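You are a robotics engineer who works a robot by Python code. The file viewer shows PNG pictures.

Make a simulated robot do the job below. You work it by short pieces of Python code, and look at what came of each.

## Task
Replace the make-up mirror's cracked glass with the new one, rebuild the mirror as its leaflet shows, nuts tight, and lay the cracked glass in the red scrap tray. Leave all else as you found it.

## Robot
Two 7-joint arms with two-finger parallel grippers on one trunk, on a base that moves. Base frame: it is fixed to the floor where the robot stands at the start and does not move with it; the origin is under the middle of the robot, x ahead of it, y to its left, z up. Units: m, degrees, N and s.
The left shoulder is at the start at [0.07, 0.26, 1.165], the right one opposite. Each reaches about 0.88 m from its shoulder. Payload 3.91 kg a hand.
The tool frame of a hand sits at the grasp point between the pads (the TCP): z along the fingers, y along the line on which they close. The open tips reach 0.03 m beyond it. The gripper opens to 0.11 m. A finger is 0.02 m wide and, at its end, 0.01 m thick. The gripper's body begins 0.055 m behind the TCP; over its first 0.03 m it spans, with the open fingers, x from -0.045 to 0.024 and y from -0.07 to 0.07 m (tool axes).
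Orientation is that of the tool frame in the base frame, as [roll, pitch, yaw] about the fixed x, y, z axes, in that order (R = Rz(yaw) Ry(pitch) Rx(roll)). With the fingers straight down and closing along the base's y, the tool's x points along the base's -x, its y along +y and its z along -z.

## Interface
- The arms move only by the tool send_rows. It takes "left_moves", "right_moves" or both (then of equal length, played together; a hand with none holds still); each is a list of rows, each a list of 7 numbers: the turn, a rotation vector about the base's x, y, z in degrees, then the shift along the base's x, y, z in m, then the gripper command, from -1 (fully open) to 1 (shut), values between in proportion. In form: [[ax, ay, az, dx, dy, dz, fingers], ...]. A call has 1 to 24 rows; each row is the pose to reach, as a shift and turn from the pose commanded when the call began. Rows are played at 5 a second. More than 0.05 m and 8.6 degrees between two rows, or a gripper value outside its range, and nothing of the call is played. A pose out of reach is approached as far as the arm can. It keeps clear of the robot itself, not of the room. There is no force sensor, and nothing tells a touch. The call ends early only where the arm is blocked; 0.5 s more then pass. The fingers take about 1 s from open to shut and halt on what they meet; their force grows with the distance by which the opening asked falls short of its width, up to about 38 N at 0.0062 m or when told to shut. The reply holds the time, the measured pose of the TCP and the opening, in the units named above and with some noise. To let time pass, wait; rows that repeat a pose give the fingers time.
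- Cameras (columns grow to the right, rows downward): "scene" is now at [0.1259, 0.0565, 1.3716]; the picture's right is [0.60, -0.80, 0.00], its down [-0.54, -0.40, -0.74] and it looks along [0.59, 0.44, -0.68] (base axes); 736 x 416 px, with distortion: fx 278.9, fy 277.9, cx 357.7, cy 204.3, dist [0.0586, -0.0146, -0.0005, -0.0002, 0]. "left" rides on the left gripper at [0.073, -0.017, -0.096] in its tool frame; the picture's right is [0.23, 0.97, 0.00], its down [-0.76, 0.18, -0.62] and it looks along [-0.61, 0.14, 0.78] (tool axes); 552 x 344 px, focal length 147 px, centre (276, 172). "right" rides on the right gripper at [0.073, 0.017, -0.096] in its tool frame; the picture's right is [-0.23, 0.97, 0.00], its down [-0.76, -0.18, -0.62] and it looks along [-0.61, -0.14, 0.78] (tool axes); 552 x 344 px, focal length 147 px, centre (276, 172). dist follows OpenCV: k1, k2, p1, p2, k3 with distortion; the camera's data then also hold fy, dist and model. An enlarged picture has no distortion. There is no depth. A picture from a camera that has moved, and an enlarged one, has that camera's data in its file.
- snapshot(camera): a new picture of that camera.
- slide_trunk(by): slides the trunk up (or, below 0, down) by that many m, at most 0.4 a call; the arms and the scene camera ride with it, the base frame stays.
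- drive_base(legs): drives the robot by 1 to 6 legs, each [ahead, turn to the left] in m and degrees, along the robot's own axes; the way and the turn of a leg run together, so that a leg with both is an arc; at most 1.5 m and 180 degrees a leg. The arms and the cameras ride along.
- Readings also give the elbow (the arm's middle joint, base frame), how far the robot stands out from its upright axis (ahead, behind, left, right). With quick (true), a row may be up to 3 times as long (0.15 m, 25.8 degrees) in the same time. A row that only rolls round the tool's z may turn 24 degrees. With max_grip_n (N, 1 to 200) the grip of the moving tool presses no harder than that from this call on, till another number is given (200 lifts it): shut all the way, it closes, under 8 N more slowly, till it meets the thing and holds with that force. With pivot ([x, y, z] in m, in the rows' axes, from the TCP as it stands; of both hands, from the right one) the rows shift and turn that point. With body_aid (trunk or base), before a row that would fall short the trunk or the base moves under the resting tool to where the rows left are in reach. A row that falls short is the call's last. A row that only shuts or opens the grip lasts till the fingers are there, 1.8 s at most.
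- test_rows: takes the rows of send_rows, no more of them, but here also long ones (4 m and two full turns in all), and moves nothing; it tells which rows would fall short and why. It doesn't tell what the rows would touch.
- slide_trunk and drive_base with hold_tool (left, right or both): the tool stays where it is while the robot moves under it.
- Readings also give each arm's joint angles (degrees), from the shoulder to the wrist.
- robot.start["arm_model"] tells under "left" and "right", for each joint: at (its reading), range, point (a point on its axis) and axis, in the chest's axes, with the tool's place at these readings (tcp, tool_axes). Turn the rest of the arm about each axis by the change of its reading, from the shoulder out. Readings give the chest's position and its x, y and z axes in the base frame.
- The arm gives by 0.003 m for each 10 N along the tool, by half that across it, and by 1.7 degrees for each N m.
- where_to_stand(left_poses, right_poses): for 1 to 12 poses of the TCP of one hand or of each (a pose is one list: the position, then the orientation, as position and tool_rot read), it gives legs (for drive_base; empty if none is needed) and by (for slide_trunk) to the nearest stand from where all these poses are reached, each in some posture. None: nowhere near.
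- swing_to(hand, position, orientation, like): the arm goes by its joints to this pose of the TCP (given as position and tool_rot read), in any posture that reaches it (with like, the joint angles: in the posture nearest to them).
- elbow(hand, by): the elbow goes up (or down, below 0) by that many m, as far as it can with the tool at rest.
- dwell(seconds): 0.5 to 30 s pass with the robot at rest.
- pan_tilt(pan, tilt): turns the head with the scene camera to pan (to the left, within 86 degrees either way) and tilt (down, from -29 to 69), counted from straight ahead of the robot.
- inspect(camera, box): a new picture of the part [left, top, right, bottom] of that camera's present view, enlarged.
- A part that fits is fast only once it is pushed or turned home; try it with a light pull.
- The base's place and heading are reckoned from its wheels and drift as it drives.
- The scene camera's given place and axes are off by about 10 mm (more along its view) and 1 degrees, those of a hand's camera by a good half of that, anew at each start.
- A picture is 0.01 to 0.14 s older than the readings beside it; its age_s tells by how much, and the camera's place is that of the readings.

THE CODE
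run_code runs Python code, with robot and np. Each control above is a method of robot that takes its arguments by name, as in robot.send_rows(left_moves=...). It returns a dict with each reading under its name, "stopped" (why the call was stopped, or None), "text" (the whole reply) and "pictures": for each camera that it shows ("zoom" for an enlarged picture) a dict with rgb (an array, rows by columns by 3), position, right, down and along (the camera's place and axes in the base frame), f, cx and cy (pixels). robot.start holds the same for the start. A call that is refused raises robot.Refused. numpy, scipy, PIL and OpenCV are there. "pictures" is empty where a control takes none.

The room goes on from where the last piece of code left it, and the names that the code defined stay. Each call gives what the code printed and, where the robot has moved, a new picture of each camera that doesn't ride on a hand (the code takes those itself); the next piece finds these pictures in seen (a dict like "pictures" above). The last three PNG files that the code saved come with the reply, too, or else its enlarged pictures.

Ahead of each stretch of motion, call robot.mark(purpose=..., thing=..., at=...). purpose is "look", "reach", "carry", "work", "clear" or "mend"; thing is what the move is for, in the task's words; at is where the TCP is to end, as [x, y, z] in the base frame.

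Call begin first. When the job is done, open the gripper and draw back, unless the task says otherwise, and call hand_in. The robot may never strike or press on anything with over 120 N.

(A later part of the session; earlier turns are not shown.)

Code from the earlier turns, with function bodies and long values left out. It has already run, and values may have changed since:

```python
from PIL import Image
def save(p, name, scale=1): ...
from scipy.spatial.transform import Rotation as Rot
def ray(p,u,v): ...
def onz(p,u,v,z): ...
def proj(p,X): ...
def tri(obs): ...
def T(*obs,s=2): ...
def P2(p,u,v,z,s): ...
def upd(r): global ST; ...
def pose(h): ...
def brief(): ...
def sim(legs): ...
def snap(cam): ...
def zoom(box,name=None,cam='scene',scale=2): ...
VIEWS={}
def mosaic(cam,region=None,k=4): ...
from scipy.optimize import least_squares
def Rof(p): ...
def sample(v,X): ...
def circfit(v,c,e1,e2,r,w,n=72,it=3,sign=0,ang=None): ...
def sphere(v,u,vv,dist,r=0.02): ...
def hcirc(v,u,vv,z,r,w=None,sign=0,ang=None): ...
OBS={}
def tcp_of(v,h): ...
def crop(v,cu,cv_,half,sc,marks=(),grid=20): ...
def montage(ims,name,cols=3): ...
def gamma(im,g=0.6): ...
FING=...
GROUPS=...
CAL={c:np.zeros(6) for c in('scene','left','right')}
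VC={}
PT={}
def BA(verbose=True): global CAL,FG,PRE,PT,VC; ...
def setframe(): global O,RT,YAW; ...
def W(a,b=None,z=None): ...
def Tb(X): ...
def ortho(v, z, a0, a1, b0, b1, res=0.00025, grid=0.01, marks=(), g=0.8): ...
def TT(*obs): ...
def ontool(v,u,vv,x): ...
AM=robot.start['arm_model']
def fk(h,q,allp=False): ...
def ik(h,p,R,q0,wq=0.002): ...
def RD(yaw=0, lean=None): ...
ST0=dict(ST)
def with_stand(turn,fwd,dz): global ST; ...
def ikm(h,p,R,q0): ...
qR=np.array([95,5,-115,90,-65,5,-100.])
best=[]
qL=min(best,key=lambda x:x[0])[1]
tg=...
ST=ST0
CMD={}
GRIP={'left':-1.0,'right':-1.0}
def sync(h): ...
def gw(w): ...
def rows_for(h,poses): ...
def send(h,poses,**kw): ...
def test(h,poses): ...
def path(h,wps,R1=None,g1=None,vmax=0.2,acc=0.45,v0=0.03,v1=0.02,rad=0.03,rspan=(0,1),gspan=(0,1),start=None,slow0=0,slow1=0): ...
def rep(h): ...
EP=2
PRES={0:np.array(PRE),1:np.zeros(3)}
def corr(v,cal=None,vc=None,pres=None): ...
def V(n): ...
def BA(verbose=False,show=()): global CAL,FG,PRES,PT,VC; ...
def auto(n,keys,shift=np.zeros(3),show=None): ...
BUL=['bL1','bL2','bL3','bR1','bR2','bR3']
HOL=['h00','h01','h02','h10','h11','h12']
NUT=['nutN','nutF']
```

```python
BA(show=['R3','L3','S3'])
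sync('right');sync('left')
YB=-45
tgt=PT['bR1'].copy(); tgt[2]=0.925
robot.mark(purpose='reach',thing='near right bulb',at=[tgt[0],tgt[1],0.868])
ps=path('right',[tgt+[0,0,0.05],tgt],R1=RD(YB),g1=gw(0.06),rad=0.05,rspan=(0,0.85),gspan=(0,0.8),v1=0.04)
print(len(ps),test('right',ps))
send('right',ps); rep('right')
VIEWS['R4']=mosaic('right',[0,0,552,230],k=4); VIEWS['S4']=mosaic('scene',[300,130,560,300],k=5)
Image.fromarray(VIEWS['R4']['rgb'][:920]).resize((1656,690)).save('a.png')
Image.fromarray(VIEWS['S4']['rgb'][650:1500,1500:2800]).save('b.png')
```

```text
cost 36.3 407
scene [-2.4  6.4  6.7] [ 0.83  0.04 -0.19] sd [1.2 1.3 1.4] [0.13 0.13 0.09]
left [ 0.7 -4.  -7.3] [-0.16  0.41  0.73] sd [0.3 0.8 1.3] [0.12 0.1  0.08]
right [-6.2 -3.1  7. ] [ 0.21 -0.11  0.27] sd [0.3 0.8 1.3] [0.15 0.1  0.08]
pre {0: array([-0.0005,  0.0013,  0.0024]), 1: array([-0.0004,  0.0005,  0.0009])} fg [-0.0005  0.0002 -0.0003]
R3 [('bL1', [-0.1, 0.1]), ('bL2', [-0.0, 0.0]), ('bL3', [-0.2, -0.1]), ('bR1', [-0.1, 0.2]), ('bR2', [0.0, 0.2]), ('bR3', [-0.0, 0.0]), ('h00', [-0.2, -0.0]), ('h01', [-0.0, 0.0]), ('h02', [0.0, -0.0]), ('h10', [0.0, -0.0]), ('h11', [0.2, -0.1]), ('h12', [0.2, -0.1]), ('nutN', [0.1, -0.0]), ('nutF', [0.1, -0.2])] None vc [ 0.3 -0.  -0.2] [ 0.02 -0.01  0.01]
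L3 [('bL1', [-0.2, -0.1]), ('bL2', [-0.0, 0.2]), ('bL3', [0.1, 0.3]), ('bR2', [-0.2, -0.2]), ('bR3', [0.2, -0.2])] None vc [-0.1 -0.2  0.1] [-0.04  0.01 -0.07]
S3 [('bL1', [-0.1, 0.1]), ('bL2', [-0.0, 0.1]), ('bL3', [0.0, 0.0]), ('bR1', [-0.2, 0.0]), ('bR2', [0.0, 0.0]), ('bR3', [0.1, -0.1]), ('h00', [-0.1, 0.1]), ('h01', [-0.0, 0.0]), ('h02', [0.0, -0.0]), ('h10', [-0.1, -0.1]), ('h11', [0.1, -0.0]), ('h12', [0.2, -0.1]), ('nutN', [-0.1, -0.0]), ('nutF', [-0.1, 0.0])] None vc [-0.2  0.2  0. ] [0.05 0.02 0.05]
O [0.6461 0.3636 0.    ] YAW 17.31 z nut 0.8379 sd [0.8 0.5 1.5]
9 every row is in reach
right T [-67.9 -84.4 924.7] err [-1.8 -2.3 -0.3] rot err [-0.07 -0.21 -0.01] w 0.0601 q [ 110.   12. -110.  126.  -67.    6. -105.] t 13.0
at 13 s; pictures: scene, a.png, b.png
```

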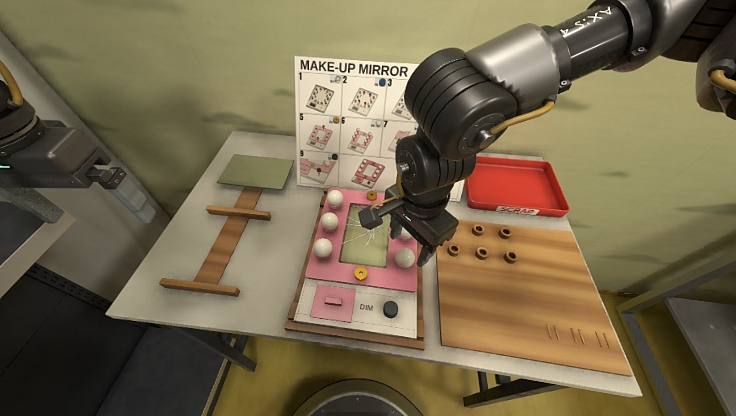

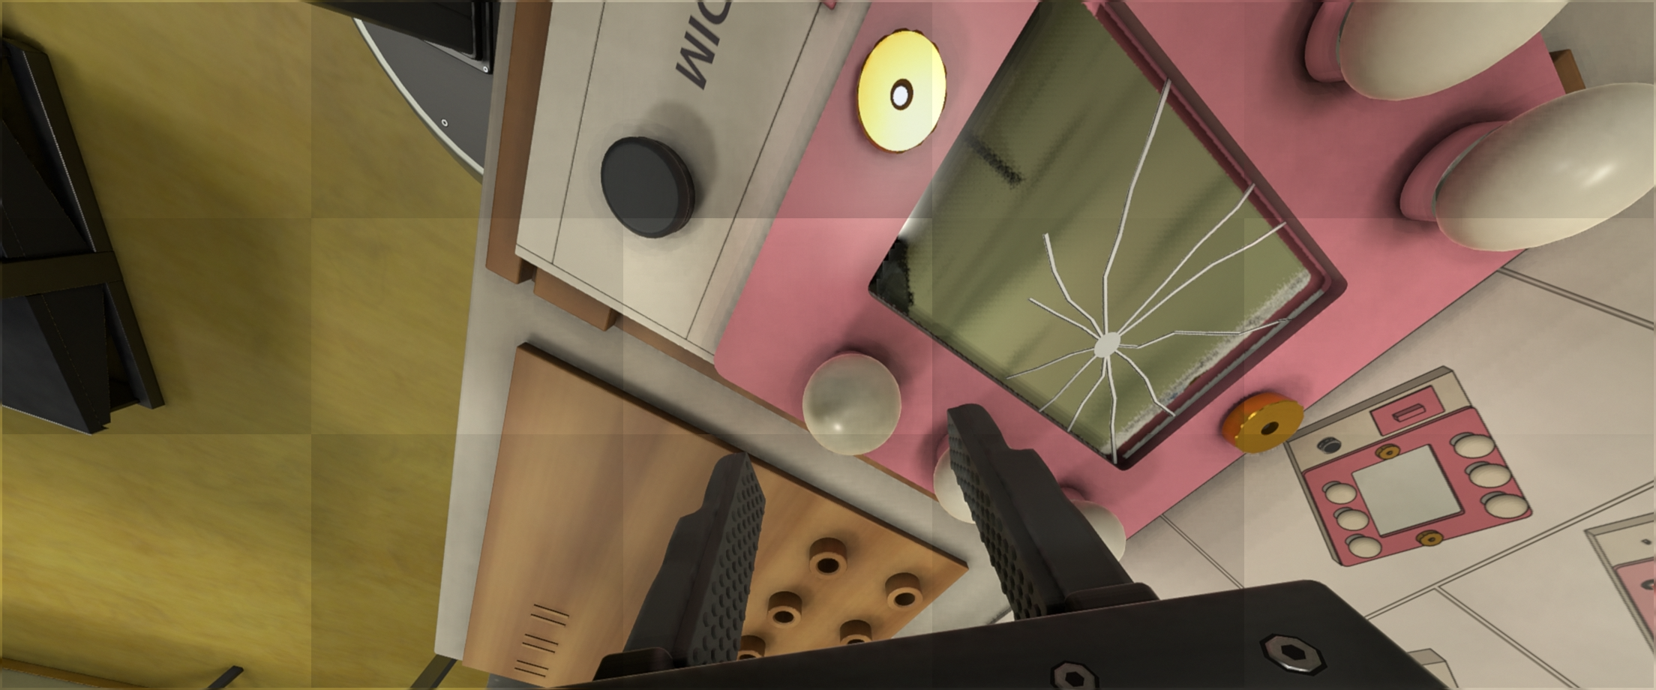

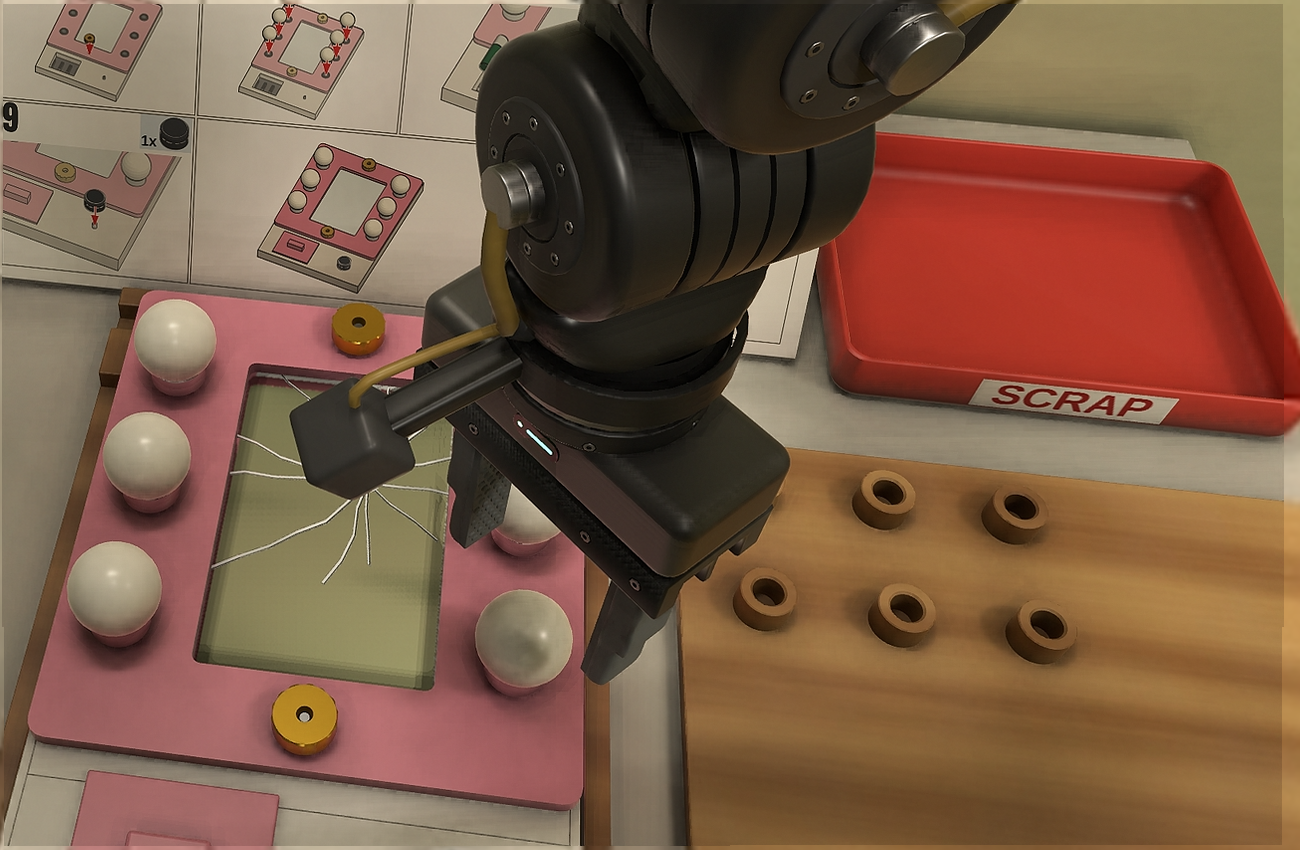

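```python
brief()
auto('R4',['bR1','bL3','h00','h01','h10','nutN','nutF']); auto('S4',['bR1','bL1','bL2','bL3','nutN','nutF','h00','h01','h02','h11','h12'])
v=V('R4');p,R,w=tcp_of(v,'right'); ims=[]
for sy in(-1,1):
    uv=proj(v,np.array([p+R@[x,sy*(w/2+FG[1]),0.03+FG[2]] for x in(-0.0095,0.0095)])); c=uv.mean(0); print(uv); ims.append(gamma(crop(v,c[0],c[1],60,4,uv,20)))
v=V('S4')
for sy in(-1,1):
    uv=proj(v,np.array([p+R@[x,sy*(w/2+FG[1]),0.03+FG[2]] for x in(-0.0095,0.0095)])); c=uv.mean(0); print(uv); ims.append(gamma(crop(v,c[0],c[1],60,4,uv,20)))
montage(ims,'a.png',2)
```

```text
left [0.3941, 0.6488, 1.0609] [-179.9, -0.1, -155.0] w 0.1103 q [-22.3, 136.5, 31.1, 137.2, -56.5, 27.3, 167.5]
right [0.6064, 0.2628, 0.9247] [179.9, 0.2, 152.3] w 0.0601 q [109.5, 11.5, -109.5, 126.2, -66.7, 6.5, -104.6]
t 13.0 stopped None chest [0.2112, 0.1793, 1.1644] base [0.2147, 0.1797, 25.1]
R4 bR1 [ 0.8 -0.2] 0.0192 1.0 
R4 bL3 [ 0.9 -0.1] 0.019 0.6 
R4 h00 [ 1.  -0.8] 0.0066 0.56 
R4 h01 [ 0.9 -1.4] 0.0066 0.54 
R4 h10 [ 1.2 -0.9] 0.0066 0.58 
R4 nutN [0.7 0. ] 0.0033 0.99 
R4 nutF [ 1.1 -0.1] 0.0033 0.53 
S4 bR1 [ 0.2 -0.9] 0.019 1.0 
S4 bL1 [ 0.3 -1. ] 0.019 0.99 
S4 bL2 [ 0.2 -1.1] 0.019 0.9 
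S4 bL3 [ 0.1 -1.1] 0.019 0.79 
S4 nutN [ 0.2 -1. ] 0.0034 0.79 
S4 nutF [ 0.1 -1.2] 0.0034 0.6 
S4 h00 [ 0.2 -1.1] 0.0068 0.92 
S4 h01 [ 0.1 -1.1] 0.0068 0.94 
S4 h02 [ 0. -1.] 0.0068 0.96 
S4 h11 [-0. -1.] 0.0068 0.94 
S4 h12 [-0. -1.] 0.0068 1.0 
[[1020.7309  672.5165]
 [ 994.9533  609.3984]]
[[1261.9671  625.3124]
 [1255.9261  553.7209]]
[[2119.501  1284.6021]
 [2081.8742 1313.6116]]
[[2005.1426 1171.3991]
 [1968.0997 1197.2118]]
at 13 s; pictures: a.png
```

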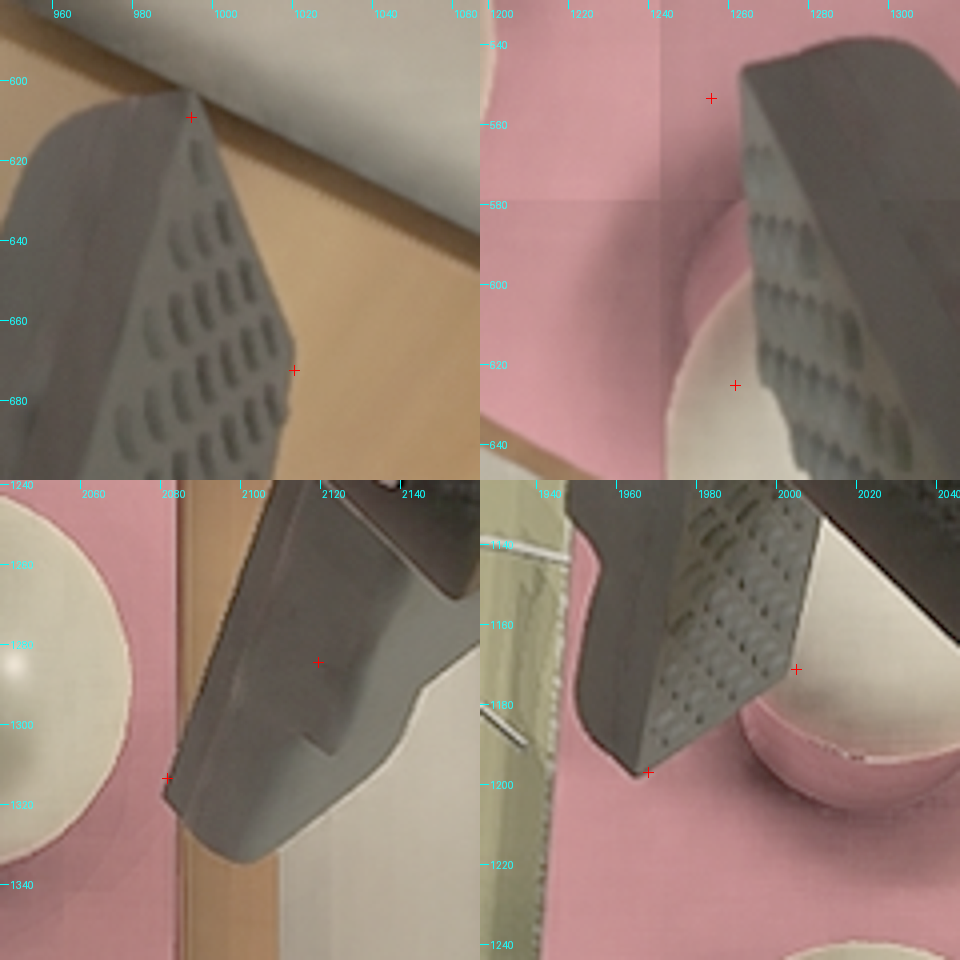

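```python
VIEWS['R0']['st']=robot.start; VIEWS['L0']['st']=robot.start
for n in('R0','R2','R3','R4','L0','L2','L3'):
    v=VIEWS[n]; p,R,w=tcp_of(v,v['cam']); print(n,(R.T@(v['position']-p)*1000).round(1),np.degrees(Rot.from_matrix(R.T@Rof(v)).as_rotvec()).round(2))
r=robot.snapshot(camera='right'); print(r.keys()); print({k:v for k,v in r['pictures']['right'].items() if k!='rgb'}, VIEWS['R4']['position'],VIEWS['R4']['spread'])
r=robot.test_rows(right_moves=[[0,0,0,0,0,0,0]]); print(r)
```

```text
R0 [ 72.2  17.9 -96. ] [-27.54 -34.51  98.87]
R2 [ 70.9  16.2 -95.9] [-27.47 -34.59  98.73]
R3 [ 73.2  18.2 -96.3] [-27.35 -34.46  98.78]
R4 [ 72.9  17.5 -96.9] [-27.35 -34.58  98.75]
L0 [ 72.  -16.5 -95.5] [-32.48 -25.78  73.83]
L2 [ 71.8 -17.1 -96.7] [-32.5  -25.65  73.76]
L3 [ 71.1 -15.2 -94. ] [-32.8  -25.82  73.74]
dict_keys(['stopped', 'text', 'taken', 'pictures'])
{'position': array([0.5496, 0.3122, 1.0214]), 'right': array([0.6541, 0.7563, 0.0015]), 'down': array([ 0.5895, -0.5111,  0.6256]), 'along': array([ 0.4739, -0.4083, -0.7802]), 'f': 146.6, 'cx': 276.0, 'cy': 172.0, 'age_s': 0.04} [0.5496 0.3122 1.0214] [0. 0. 0.]
{'stopped': None, 'text': 'every row is in reach', 'every row is in reach': '', 'pictures': {}}
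at 13 s; pictures: scene
```

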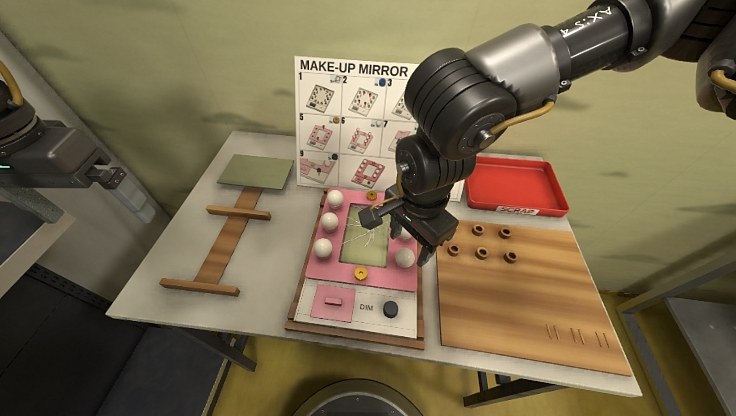

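```python
def mount(h):
    s=1 if h=='right' else -1; al=np.radians(38.53); c,sn=0.9739,0.227
    right=np.array([-s*sn,c,0]); along=np.array([-np.sin(al)*c,-s*np.sin(al)*sn,np.cos(al)]); down=np.cross(along,right)
    return np.array([0.073,s*0.017,-0.0959]),Rot.from_matrix(np.stack([right,down,along],1)).as_matrix()
def tcp_cam(v):
    m,Rm=mount(v['cam']); R=Rof(v)@Rm.T; return np.array(v['position'])-R@m,R
def tcp_of(v,h):
    hv=v if v['cam']==h else VIEWS[v['hand'][h]]
    return (*tcp_cam(hv),v['st'][h+'_gripper_width'])
VIEWS['S2']['hand']=dict(right='R2',left='L2');VIEWS['S3']['hand']=dict(right='R3',left='L3');VIEWS['S4']['hand']=dict(right='R4')
FING+=[('R4','right',1,-1,994.5,602),('R4','right',-1,-1,1020.7,666),('R4','right',1,1,1263.2,545.5),('S4','right',1,-1,2080.5,1318),('S4','right',1,1,1965,1198.5),('S4','right',-1,1,2002.5,1173)]
for n in('S3','S4'): print(VIEWS[n]['position'],VIEWS[n]['along'],VIEWS[n]['right'])
BA(show=['R4','S4','R2','L2','S2'])
p,R=tcp_cam(VIEWS['R4']); print('cam tcp',p,'cmd',CMD['right'][0],'read',pose('right')[0])
for k in BUL+HOL+NUT: print(k,(Tb(PT[k])*1000).round(1))
```

```text
[0.3324 0.2387 1.3567] [ 0.558   0.258  -0.7887] [ 0.4213 -0.9069  0.0014]
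[0.3325 0.2372 1.3566] [ 0.558   0.2588 -0.7885] [ 0.4211 -0.907   0.0003]
cost 39.5 467
scene [-0.9  4.8  5.5] [ 0.82 -0.05 -0.24] sd [1.1 1.2 1.1] [0.11 0.12 0.07]
left [ 0.4 -2.7 -8.5] [-0.15  0.49  0.68] sd [0.3 0.7 1.1] [0.11 0.1  0.08]
right [-6.7 -0.7  7. ] [ 0.32 -0.05  0.2 ] sd [0.3 0.7 1. ] [0.11 0.09 0.07]
pre {0: array([-0.0002,  0.0005,  0.0023]), 1: array([-0.0003,  0.0005,  0.0005])} fg [-0.0004  0.0008 -0.0002]
R4 [('bR1', [0.0, -0.1]), ('bL3', [-0.0, -0.1]), ('h00', [-0.1, -0.1]), ('h01', [0.2, -0.2]), ('h10', [0.1, -0.1]), ('nutN', [0.0, 0.1]), ('nutF', [-0.0, -0.0])] [[0.4, 0.3], [0.2, 1.2], [-0.7, -0.4]] vc [-0.   0.3 -0.4] [0.05 0.02 0.03]
S4 [('bR1', [0.0, 0.0]), ('bL1', [-0.0, 0.0]), ('bL2', [-0.1, 0.1]), ('bL3', [-0.0, -0.0]), ('nutN', [-0.1, -0.0]), ('nutF', [-0.1, -0.0]), ('h00', [-0.1, 0.1]), ('h01', [-0.0, -0.0]), ('h02', [0.1, 0.0]), ('h11', [0.0, -0.1]), ('h12', [0.1, -0.1])] [[-0.7, -1.0], [-0.5, -0.1], [-0.4, -0.6]] vc [-0.1  0.1  0.1] [0.02 0.01 0.03]
R2 [('bR1', [-0.1, 0.2]), ('bR2', [0.0, 0.1]), ('bR3', [-0.0, -0.0]), ('bL1', [0.0, 0.1]), ('bL2', [-0.1, -0.1]), ('bL3', [-0.2, -0.2]), ('nutN', [0.0, -0.1]), ('nutF', [-0.0, -0.1]), ('h00', [-0.2, 0.3]), ('h01', [-0.2, 0.1]), ('h02', [-0.2, 0.1]), ('h10', [-0.1, -0.0]), ('h11', [-0.1, 0.0]), ('h12', [-0.0, -0.0]), ('cov_fr', [-0.3, -0.4]), ('cov_fl', [0.1, -0.5]), ('board_nl', [2.4, -0.8]), ('board_fl', [2.6, -0.5]), ('crack', [0.9, -0.6]), ('glass_nr', [0.9, 1.4])] [[-0.2, -0.2], [-0.0, -0.6], [0.5, -0.3], [0.4, 1.8]] vc [-0.6 -0.   0.1] [ 0.    0.06 -0.01]
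L2 [('bR1', [0.1, 0.0]), ('bR2', [0.3, -0.1]), ('bR3', [0.0, -0.1]), ('bL1', [-0.0, 0.0]), ('bL2', [-0.1, 0.1]), ('nutN', [-0.2, 0.1]), ('nutF', [-0.2, 0.1]), ('h00', [0.1, -0.1]), ('h10', [-0.1, -0.0]), ('h11', [0.0, -0.2]), ('cov_nr', [-0.1, 0.1]), ('cov_nl', [-1.4, 1.4]), ('cov_fl', [0.5, -0.1]), ('cov_fr', [0.2, -0.3]), ('crack', [0.1, -0.1]), ('glass_nr', [-0.1, -0.1]), ('leaf_l', [-0.0, 0.3]), ('leaf_r', [0.0, -0.2]), ('board_fl', [0.4, 0.6])] [[0.4, 0.3], [0.1, -0.7], [-0.1, 0.0], [0.3, -0.3]] vc [ 0.3  0.  -0.1] [0.09 0.01 0.02]
S2 [('bR1', [0.1, 0.1]), ('bR2', [0.1, -0.0]), ('bR3', [0.0, -0.1]), ('bL1', [-0.0, 0.0]), ('bL2', [-0.1, 0.1]), ('bL3', [-0.1, -0.2]), ('nutN', [-0.1, 0.0]), ('nutF', [-0.1, -0.0]), ('h00', [-0.1, -0.0]), ('h01', [-0.0, 0.0]), ('h02', [-0.2, 0.1]), ('h10', [-0.1, 0.0]), ('h11', [-0.0, 0.0]), ('h12', [-0.1, 0.1]), ('cov_fl', [0.9, -0.0]), ('cov_fr', [-0.7, 0.3]), ('cov_nl', [0.2, -0.5]), ('cov_nr', [-0.1, -0.6]), ('board_nl', [3.4, -0.6]), ('board_fl', [0.5, 0.5]), ('crack', [0.1, -0.5]), ('leaf_l', [0.0, 0.2]), ('leaf_r', [-0.0, -0.2]), ('glass_nr', [0.6, 1.8])] [[0.8, -0.4], [1.8, 1.0], [2.7, -0.1], [1.4, 1.9]] vc [ 0.1 -0.  -0.1] [-0.02 -0.01  0.02]
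O [0.6477 0.3631 0.    ] YAW 17.39 z nut 0.8388 sd [0.5 0.4 1.3]
cam tcp [0.6066 0.2631 0.9258] cmd [0.6075 0.2655 0.925 ] read [0.6064 0.2628 0.9247]
bL1 [-66.2  82.3 854.5]
bL2 [  0.   82.3 854.5]
bL3 [ 66.3  82.3 854.5]
bR1 [-66.2 -82.4 854.6]
bR2 [  0.1 -82.4 854.5]
bR3 [ 66.4 -82.4 854.6]
h00 [ -10.  -190.7  819.4]
h01 [ -10.  -249.   819.4]
h02 [  -9.9 -307.3  819.4]
h10 [  50.2 -190.8  819.4]
h11 [  50.2 -249.   819.4]
h12 [  50.3 -307.3  819.4]
nutN [-102.4   -0.   838.8]
nutF [102.4   0.  838.7]
at 13 s; pictures: none, as the robot has not moved
```

```python
def now(h):
    p,R=tcp_cam(snap(h)); return p,Rot.from_matrix(R)
def sync(h): CMD[h]=now(h)
def rep(h):
    p,R=now(h); e=(p-CMD[h][0])@RT*1000; er=np.degrees((R*CMD[h][1].inv()).as_rotvec())@RT
    print(h,'T',(Tb(p)*1000).round(1),'err',e.round(1),'rot err',er.round(2),'w',ST[h+'_gripper_width'],'q',np.round(ST[h+'_joint angles']),'t',ST['time_s'])
    return e
sync('right')
ZB=0.869
g=PT['bR1'].copy(); g[2]=ZB
ps=path('right',[g+[0,0,0.03],g],R1=RD(YB),g1=gw(0.054),vmax=0.1,rspan=(0,0.5),gspan=(0,0.4))
send('right',ps); rep('right')
send('right',[(g,RD(YB),gw(0.02))],max_grip_n=18); rep('right')
def look(h,X,name=None,half=0.05,cam=None,k=None):
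    cam=cam or h; b=snap(cam); c=corr(b); uv=proj(c,X)[0]; d=(np.array(X)-c['position'])@c['along']; r=max(half*b['f']/d,29 if cam!='scene' else 35)
    H,Wd=b['rgb'].shape[:2]; rx=r*Wd/H; 
    x0=np.clip(uv[0]-rx,0,Wd-2*rx); y0=np.clip(uv[1]-r,0,H-2*r)
    z=zoom([x0,y0,x0+2*rx,y0+2*r],name,cam=cam,scale=1.5); z['st']=dict(ST); return z
z0=look('right',PT['bR1'],'a.png',0.04); s0_=look('right',PT['bR1'],'b.png',cam='scene')
```

```text
right T [-66.  -80.1 869.4] err [0.2 2.3 0.4] rot err [ 0.04  0.13 -0.01] w 0.054 q [ 103.   10. -114.  122.  -65.   -1. -108.] t 14.3
right T [-66.1 -82.  868.5] err [ 0.1  0.3 -0.5] rot err [-0.1   0.15 -0.08] w 0.0351 q [ 103.   10. -114.  122.  -65.   -1. -108.] t 16.0
at 16 s; pictures: scene, a.png, b.png
```

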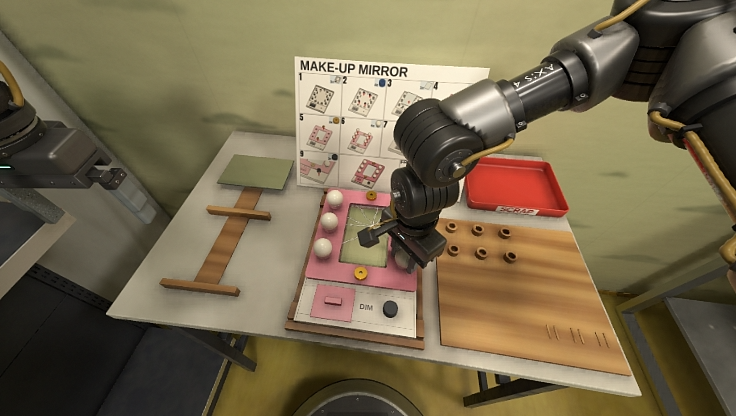

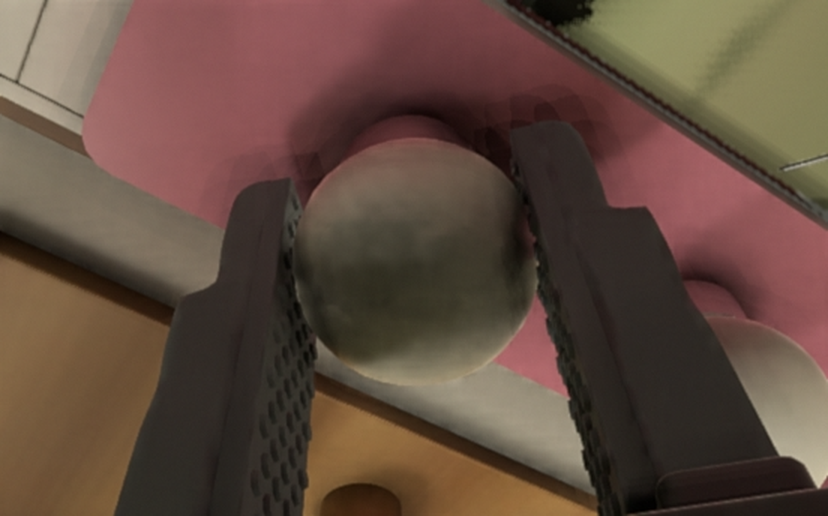

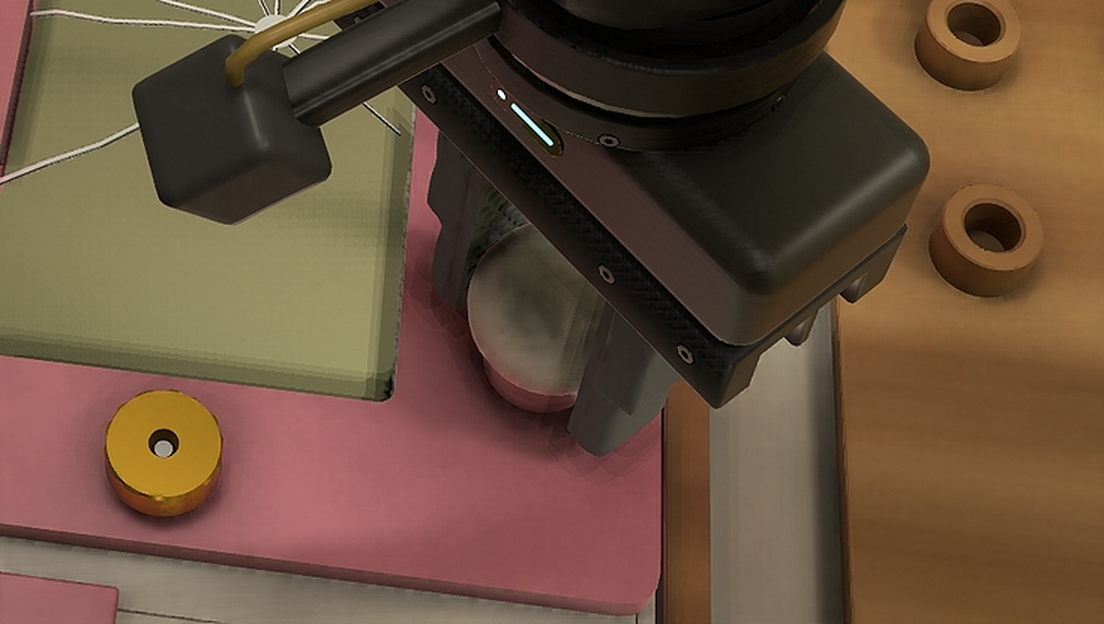

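```python
def bulb_in_tool(z,h='right',guess=(0,0,0.0145)):
    c=corr(z); p,R=tcp_cam(z); X=p+R@np.array(guess); u,w=proj(c,X)[0]
    uv,a,q=sphere(c,u,w,np.linalg.norm(X-c['position']),0.019); o,d=ray(c,*uv)
    o=R.T@(o-p); d=R.T@d
    return (1000*(o+d*0.019/np.sin(np.arctan(a)))).round(2),(1000*(o+d*(0-o[0])/d[0])).round(2),round(q,2)
print(bulb_in_tool(z0))
robot.mark(purpose='work',thing='near right bulb',at=(g+[0,0,0.003]).tolist())
send('right',[(g+[0,0,0.0015],RD(YB),gw(0.02)),(g+[0,0,0.003],RD(YB),gw(0.02))]); rep('right')
z1=look('right',PT['bR1'],'a.png',0.04); s1_=look('right',PT['bR1'],'b.png',cam='scene'); print(bulb_in_tool(z1))
```

```text
(array([-0.99, -0.13, 13.57]), array([ 0.  ,  0.01, 12.15]), 0.83)
right T [-65.9 -82.1 868.5] err [ 0.3  0.3 -3.5] rot err [-0.08  0.17 -0.08] w 0.0351 q [ 103.   10. -114.  122.  -65.   -1. -108.] t 16.5
(array([-0.95, -0.11, 13.42]), array([ 0.  ,  0.02, 12.05]), 0.78)
at 17 s; pictures: scene, a.png, b.png
```

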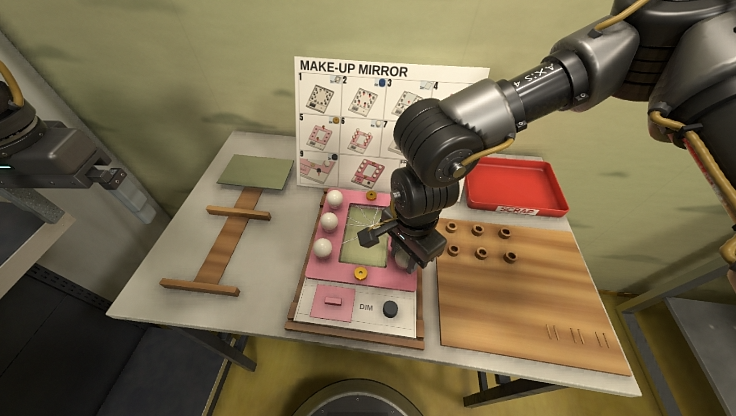

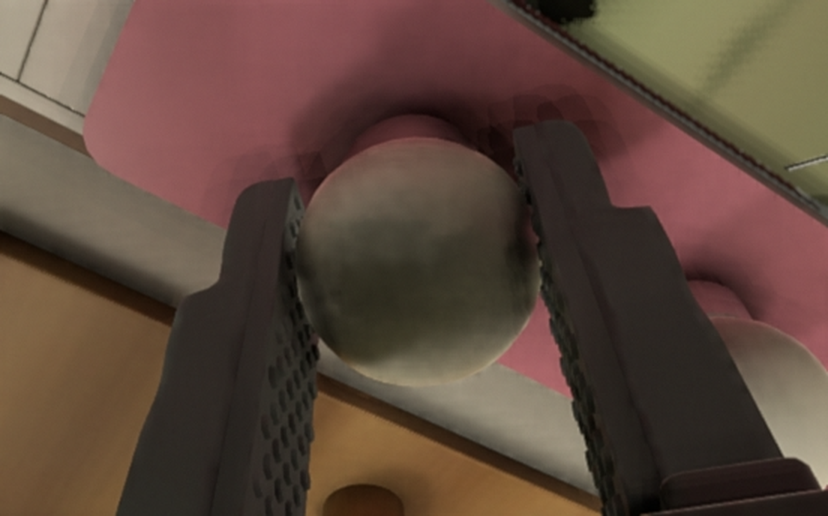

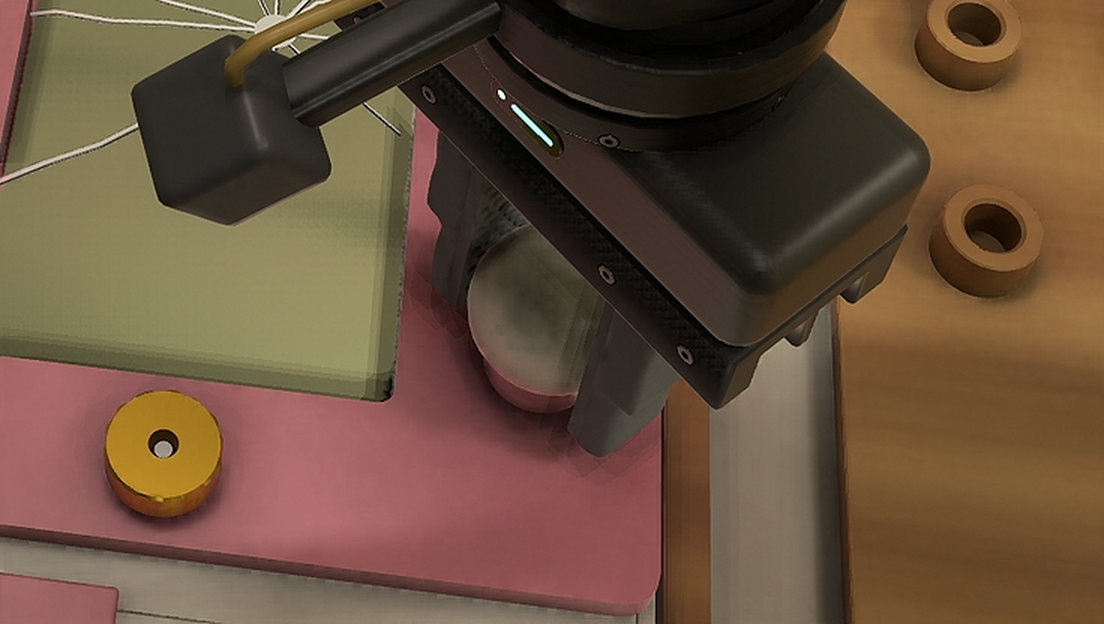

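```python
gz=g+[0,0,0.0025]
send('right',[(gz,RD(YB+a),gw(0.02)) for a in(8,20)]); rep('right')
send('right',[(gz,RD(YB+a),gw(0.02)) for a in(37,55)]); rep('right')
z1=look('right',PT['bR1'],'a.png',0.04); s1_=look('right',PT['bR1'],'b.png',cam='scene'); print(bulb_in_tool(z1))
```

```text
right T [-66.1 -81.6 871.4] err [ 0.1  0.7 -0.1] rot err [0.15 0.48 0.17] w 0.0351 q [ 103.   10. -115.  122.  -64.   -0. -128.] t 17.4
right T [-65.8 -81.5 870.8] err [ 0.4  0.9 -0.7] rot err [0.05 0.22 0.04] w 0.0351 q [ 105.    9. -116.  123.  -62.    0. -162.] t 18.3
(array([-0.82, -0.02, 13.12]), array([ 0.  ,  0.09, 11.94]), 0.74)
at 18 s; pictures: scene, a.png, b.png
```

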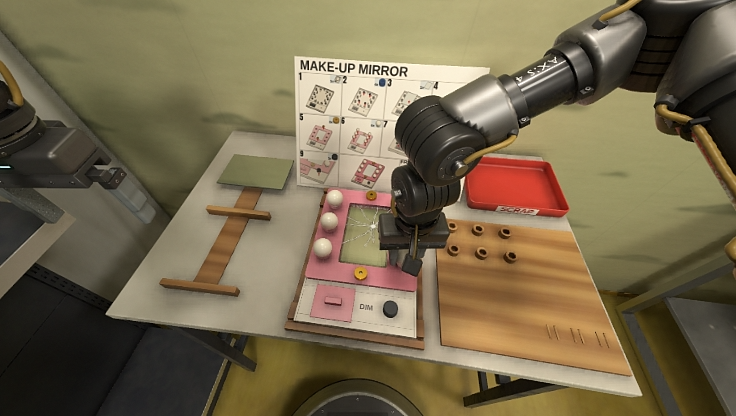

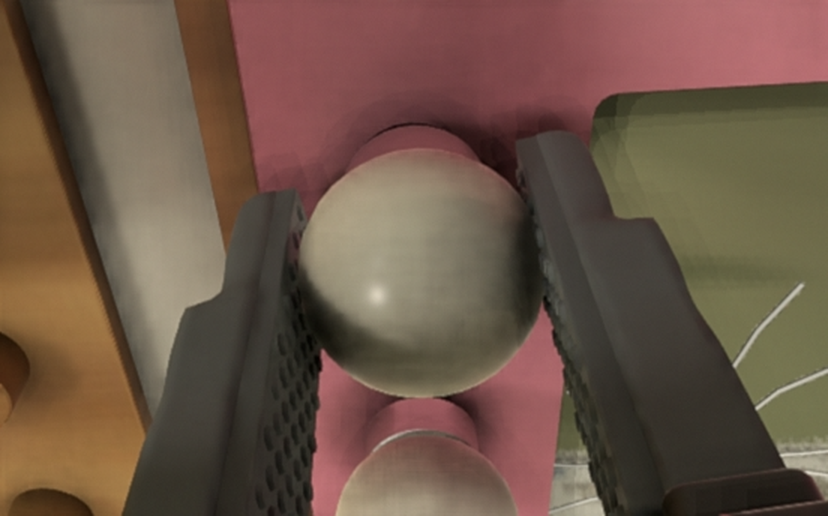

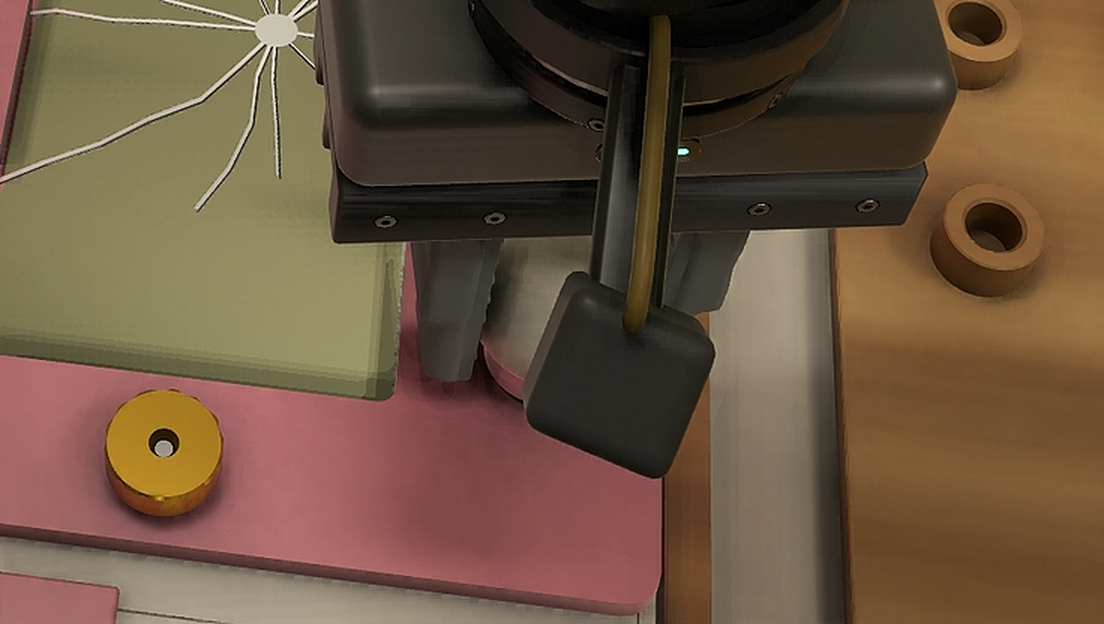

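```python
send('right',[(g+[0,0,dz],RD(YB+55),gw(0.02)) for dz in(0.0045,0.007)]); e=rep('right')
if e[2]>-2:
    robot.mark(purpose='carry',thing='bulb to its holder',at=[*PT['h02'][:2],0.86])
    send('right',path('right',[g+[0,0,0.06]],vmax=0.12,v1=0.05)); rep('right')
p,R=now('right')
z1=look('right',p-[0,0,0.02],'a.png',0.05); s1_=look('right',PT['bR1']+[0,0,0.01],'b.png',cam='scene'); print(bulb_in_tool(z1))
l1=look('left',PT['bR1']+[0,0,0.02],'c.png',0.08)
```

```text
right T [-65.6 -81.5 875.6] err [ 0.6  0.8 -0.4] rot err [-0.01  0.21  0.04] w 0.0351 q [ 105.   10. -116.  123.  -62.    0. -162.] t 19.0
right T [-66.  -79.1 928.2] err [ 0.2  3.3 -0.8] rot err [0.01 0.22 0.04] w 0.0351 q [ 111.   11. -111.  125.  -64.    8. -160.] t 20.1
(array([-1.14, -0.16, 13.81]), array([ 0.  , -0.01, 12.16]), 0.71)
at 20 s; pictures: scene, a.png, b.png, c.png
```

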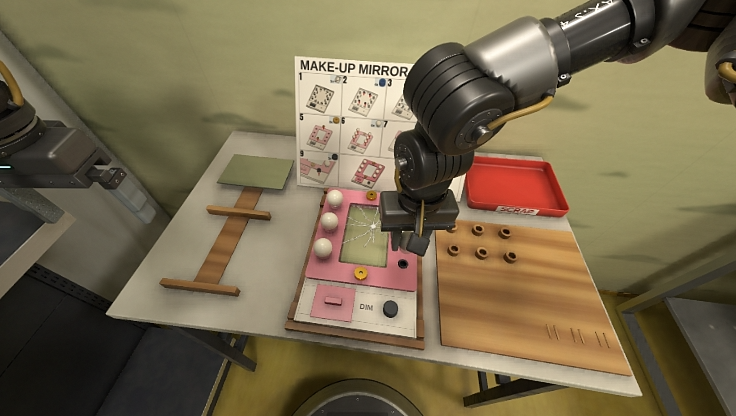

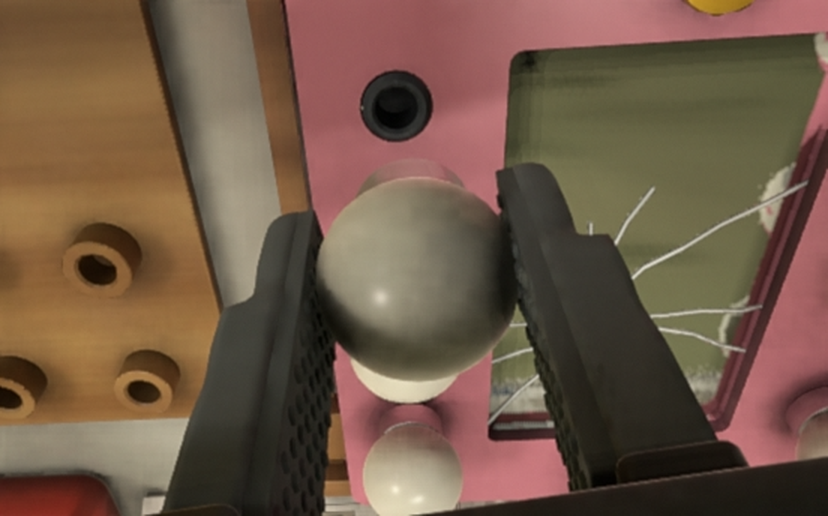

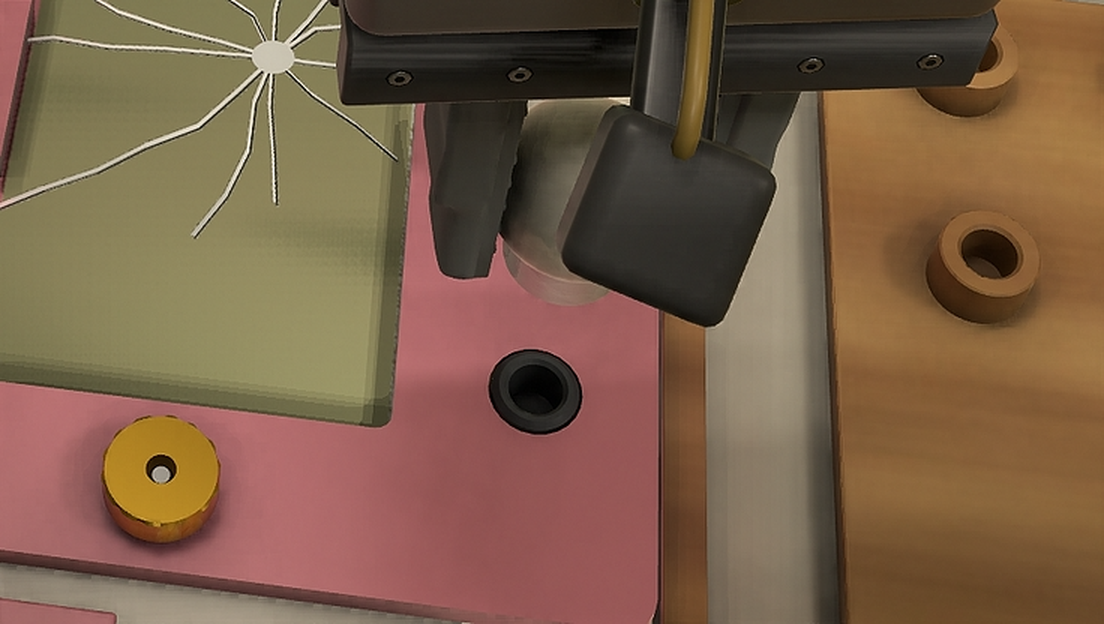

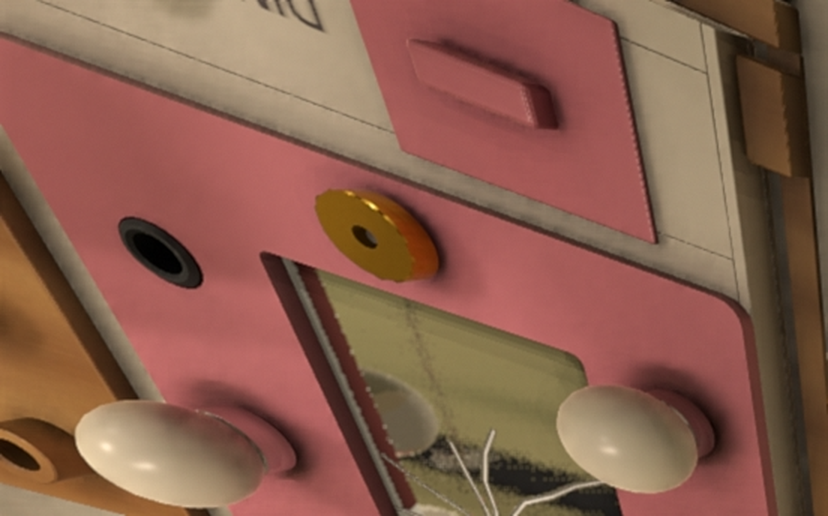

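```python
def patch(cam,X,b=None,k=6):
    b=b or snap(cam); c=corr(b); H,Wd=b['rgb'].shape[:2]; d=(np.array(X)-c['position'])@c['along']
    if d<=0: return None
    uv=proj(c,X)[0]
    if not(0<uv[0]<Wd and 0<uv[1]<H): return None
    rx,ry=Wd/k/2,H/k/2; x0=np.clip(uv[0]-rx,0,Wd-2*rx); y0=np.clip(uv[1]-ry,0,H-2*ry)
    z=zoom([x0,y0,x0+2*rx,y0+2*ry],cam=cam); z['st']=dict(ST); return z
def meas(c,k,X):
    u,w=proj(c,X)[0]
    if k[0]=='b': dd=np.linalg.norm(X-c['position']); uv,a,q=sphere(c,u,w,dd,0.0191); ok=q>0.6 and abs(a*dd-0.0191)<0.0005
    elif k[0]=='h': uv,a,q=hcirc(c,u,w,X[2],0.0067,w=0.003,sign=1); ok=q>0.45 and abs(a-0.0067)<0.0005
    elif k[0]=='n': uv,a,q=hcirc(c,u,w,X[2],0.0033,w=0.002,sign=1); ok=q>0.4 and abs(a-0.0033)<0.0004
    elif k[0]=='s': uv,a,q=hcirc(c,u,w,X[2],RSOCK,w=0.003,sign=1); ok=q>0.6 and abs(a-RSOCK)<0.0005
    return uv,a,q,ok
def locate(h,keys,verbose=True):
    b=snap(h); ob=[]
    for k in keys:
        X=LM[k]; z=patch(h,X,b,k=4 if k[0]=='b' else 6)
        if z is None: continue
        c=corr(z); uv,a,q,ok=meas(c,k,X)
        if verbose: print('  ',k,((onz(c,*uv,X[2])-X)@RT*1000).round(1)[:2],round(a,4),round(q,2),'' if ok else 'REJ')
        if ok: ob.append((c,X,uv))
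    p,R=tcp_cam(b)
    def f(x):
        Q=Rot.from_rotvec(x[3:]).as_matrix(); r=[x[:3]/0.0015,x[3:]/0.0015]
        for c,X,uv in ob: r.append((proj(c,Q.T@(X-p-x[:3])+p)[0]-uv)/0.8)
        return np.concatenate(r)
    s=least_squares(f,np.zeros(6),x_scale=0.001,loss='soft_l1'); x=s.x
    pt=p+x[:3]; Rt=Rot.from_rotvec(x[3:])*Rot.from_matrix(R)
    print('true',h,(Tb(pt)*1000).round(1),'true-cmd',((pt-CMD[h][0])@RT*1000).round(1),'true-read',(x[:3]@RT*1000).round(1),np.degrees(x[3:]@RT).round(2),'n',len(ob),'res',np.abs(s.fun[6:]).max().round(1) if ob else None)
    return pt,Rt
LM={k:PT[k].copy() for k in BUL+HOL+NUT}
locate('right',['h00','h01','h10','h11','h02','nutN','bR3','bL1','bL2'])
c=corr(s1_); X=PT['bR1'].copy()
for z in(0.828,0.829,0.83):
    X[2]=z; u,w=proj(c,X)[0]; uv,a,q=hcirc(c,u,w,z,0.0105,w=0.003,sign=1); uv2,a2,q2=hcirc(corr(l1),*proj(corr(l1),X)[0],z,0.0105,w=0.003,sign=1)
    print(z,Tb(onz(c,*uv,z))*1000,a,q,Tb(onz(corr(l1),*uv2,z))*1000,a2,q2)
brief()
```

```text
h00 [0.1 1. ] 0.0067 0.97 
   h01 [0.1 1. ] 0.0067 0.92 
   h10 [0.2 1. ] 0.0067 0.83 
   h11 [0.2 0.8] 0.0067 0.81 
   h02 [0.1 0.9] 0.0067 0.79 
   nutN [0.6 1.3] 0.0033 0.83 
   bR3 [0.3 1.4] 0.0725 0.58 REJ
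   bL1 [0.5 1.2] 0.0783 0.9 
   bL2 [0.6 1.3] 0.0701 0.88 
true right [-66.3 -80.1 928.1] true-cmd [-0.1  2.2 -0.9] true-read [-0.3 -1.  -0.2] [-0.02 -0.01  0.07] n 8 res 1.3
0.828 [-66.0113 -82.2812 828.    ] 0.010726231899809495 1.0 [-65.6301 -80.3548 828.    ] 0.010583099712301163 0.9305555555555556
0.829 [-66.535  -82.1717 829.    ] 0.010704240222087961 1.0 [-66.1215 -79.1477 829.    ] 0.010557172619699 0.9583333333333334
0.83 [-67.058  -82.0636 830.    ] 0.010685082944871756 1.0 [-65.2388 -80.943  830.    ] 0.0075820529870496015 0.4444444444444444
left [0.3938, 0.6486, 1.0608] [-179.9, -0.1, -155.0] w 0.1103 q [-22.4, 136.5, 31.0, 137.2, -56.5, 27.2, 167.5]
right [0.6076, 0.2676, 0.9288] [179.8, -0.2, -152.7] w 0.0351 q [111.4, 11.0, -111.4, 125.1, -64.0, 7.8, -160.5]
t 20.1 stopped None chest [0.2105, 0.1806, 1.1655] base [0.2147, 0.1797, 25.1]
at 20 s; pictures: 217_zoom.png, 218_zoom.png, 219_zoom.png
```

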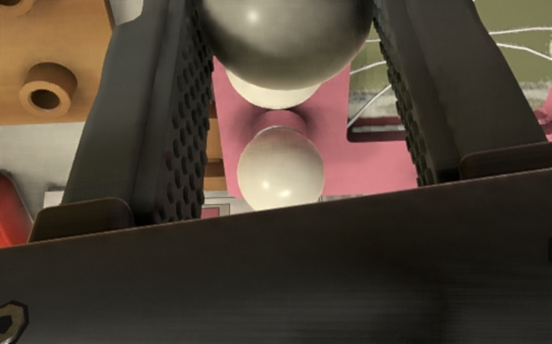

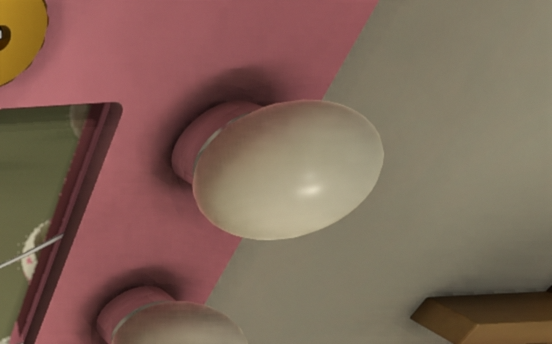

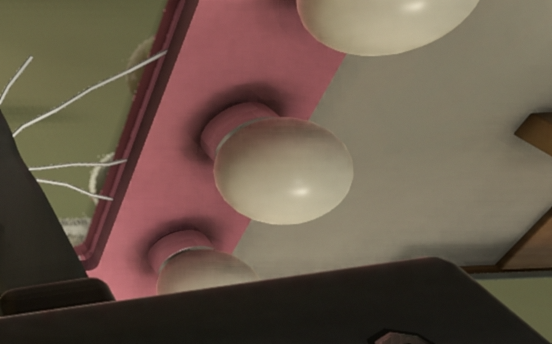

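```python
def shiftcmd(h,d): CMD[h]=(CMD[h][0]+np.asarray(d),CMD[h][1])
shiftcmd('right',RT@[0,0.0022,-0.0005])
YB=-60
off_t=np.array([-0.0011,-0.0001,0])
def above(k,z,yaw=None,o=None):
    R=RD(YB if yaw is None else yaw); p=LM[k]-R.apply(off_t if o is None else o); p[2]=z; return p
t=above('h12',0.882); p0=CMD['right'][0]
robot.mark(purpose='carry',thing='bulb to its holder',at=above('h12',0.858).tolist())
ps=path('right',[[t[0],t[1],0.928],t],R1=RD(YB),rad=0.04,rspan=(0,0.8),v1=0.02,slow1=0.005)
print(len(ps),test('right',ps)); send('right',ps); rep('right')
pt,Rt=locate('right',['h00','h01','h10','h11','h02'])
z1=look('right',pt-[0,0,0.03],'a.png',0.05); print(bulb_in_tool(z1))
s1_=look('right',LM['h12']+[0,0,0.01],'b.png',cam='scene')
```

```text
13 every row is in reach
right T [  50.1 -307.1  882.5] err [ 0.2 -0.8  0.5] rot err [ 0.31  0.26 -0.11] w 0.0351 q [ 109.   44. -124.  112.  -65.    5. -137.] t 23.1
   h01 [-1.6  0.9] 0.0075 0.56 REJ
   h11 [-1.1  1.3] 0.0073 0.6 REJ
   h02 [-1.   0.9] 0.0068 0.89 
true right [  51.1 -307.9  882.7] true-cmd [ 1.3 -1.7  0.7] true-read [ 1.1 -0.8  0.1] [-0. -0.  0.] n 1 res 0.1
(array([-0.89, -0.05, 13.26]), array([ 0.  ,  0.07, 11.98]), 0.74)
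at 23 s; pictures: scene, a.png, b.png
```

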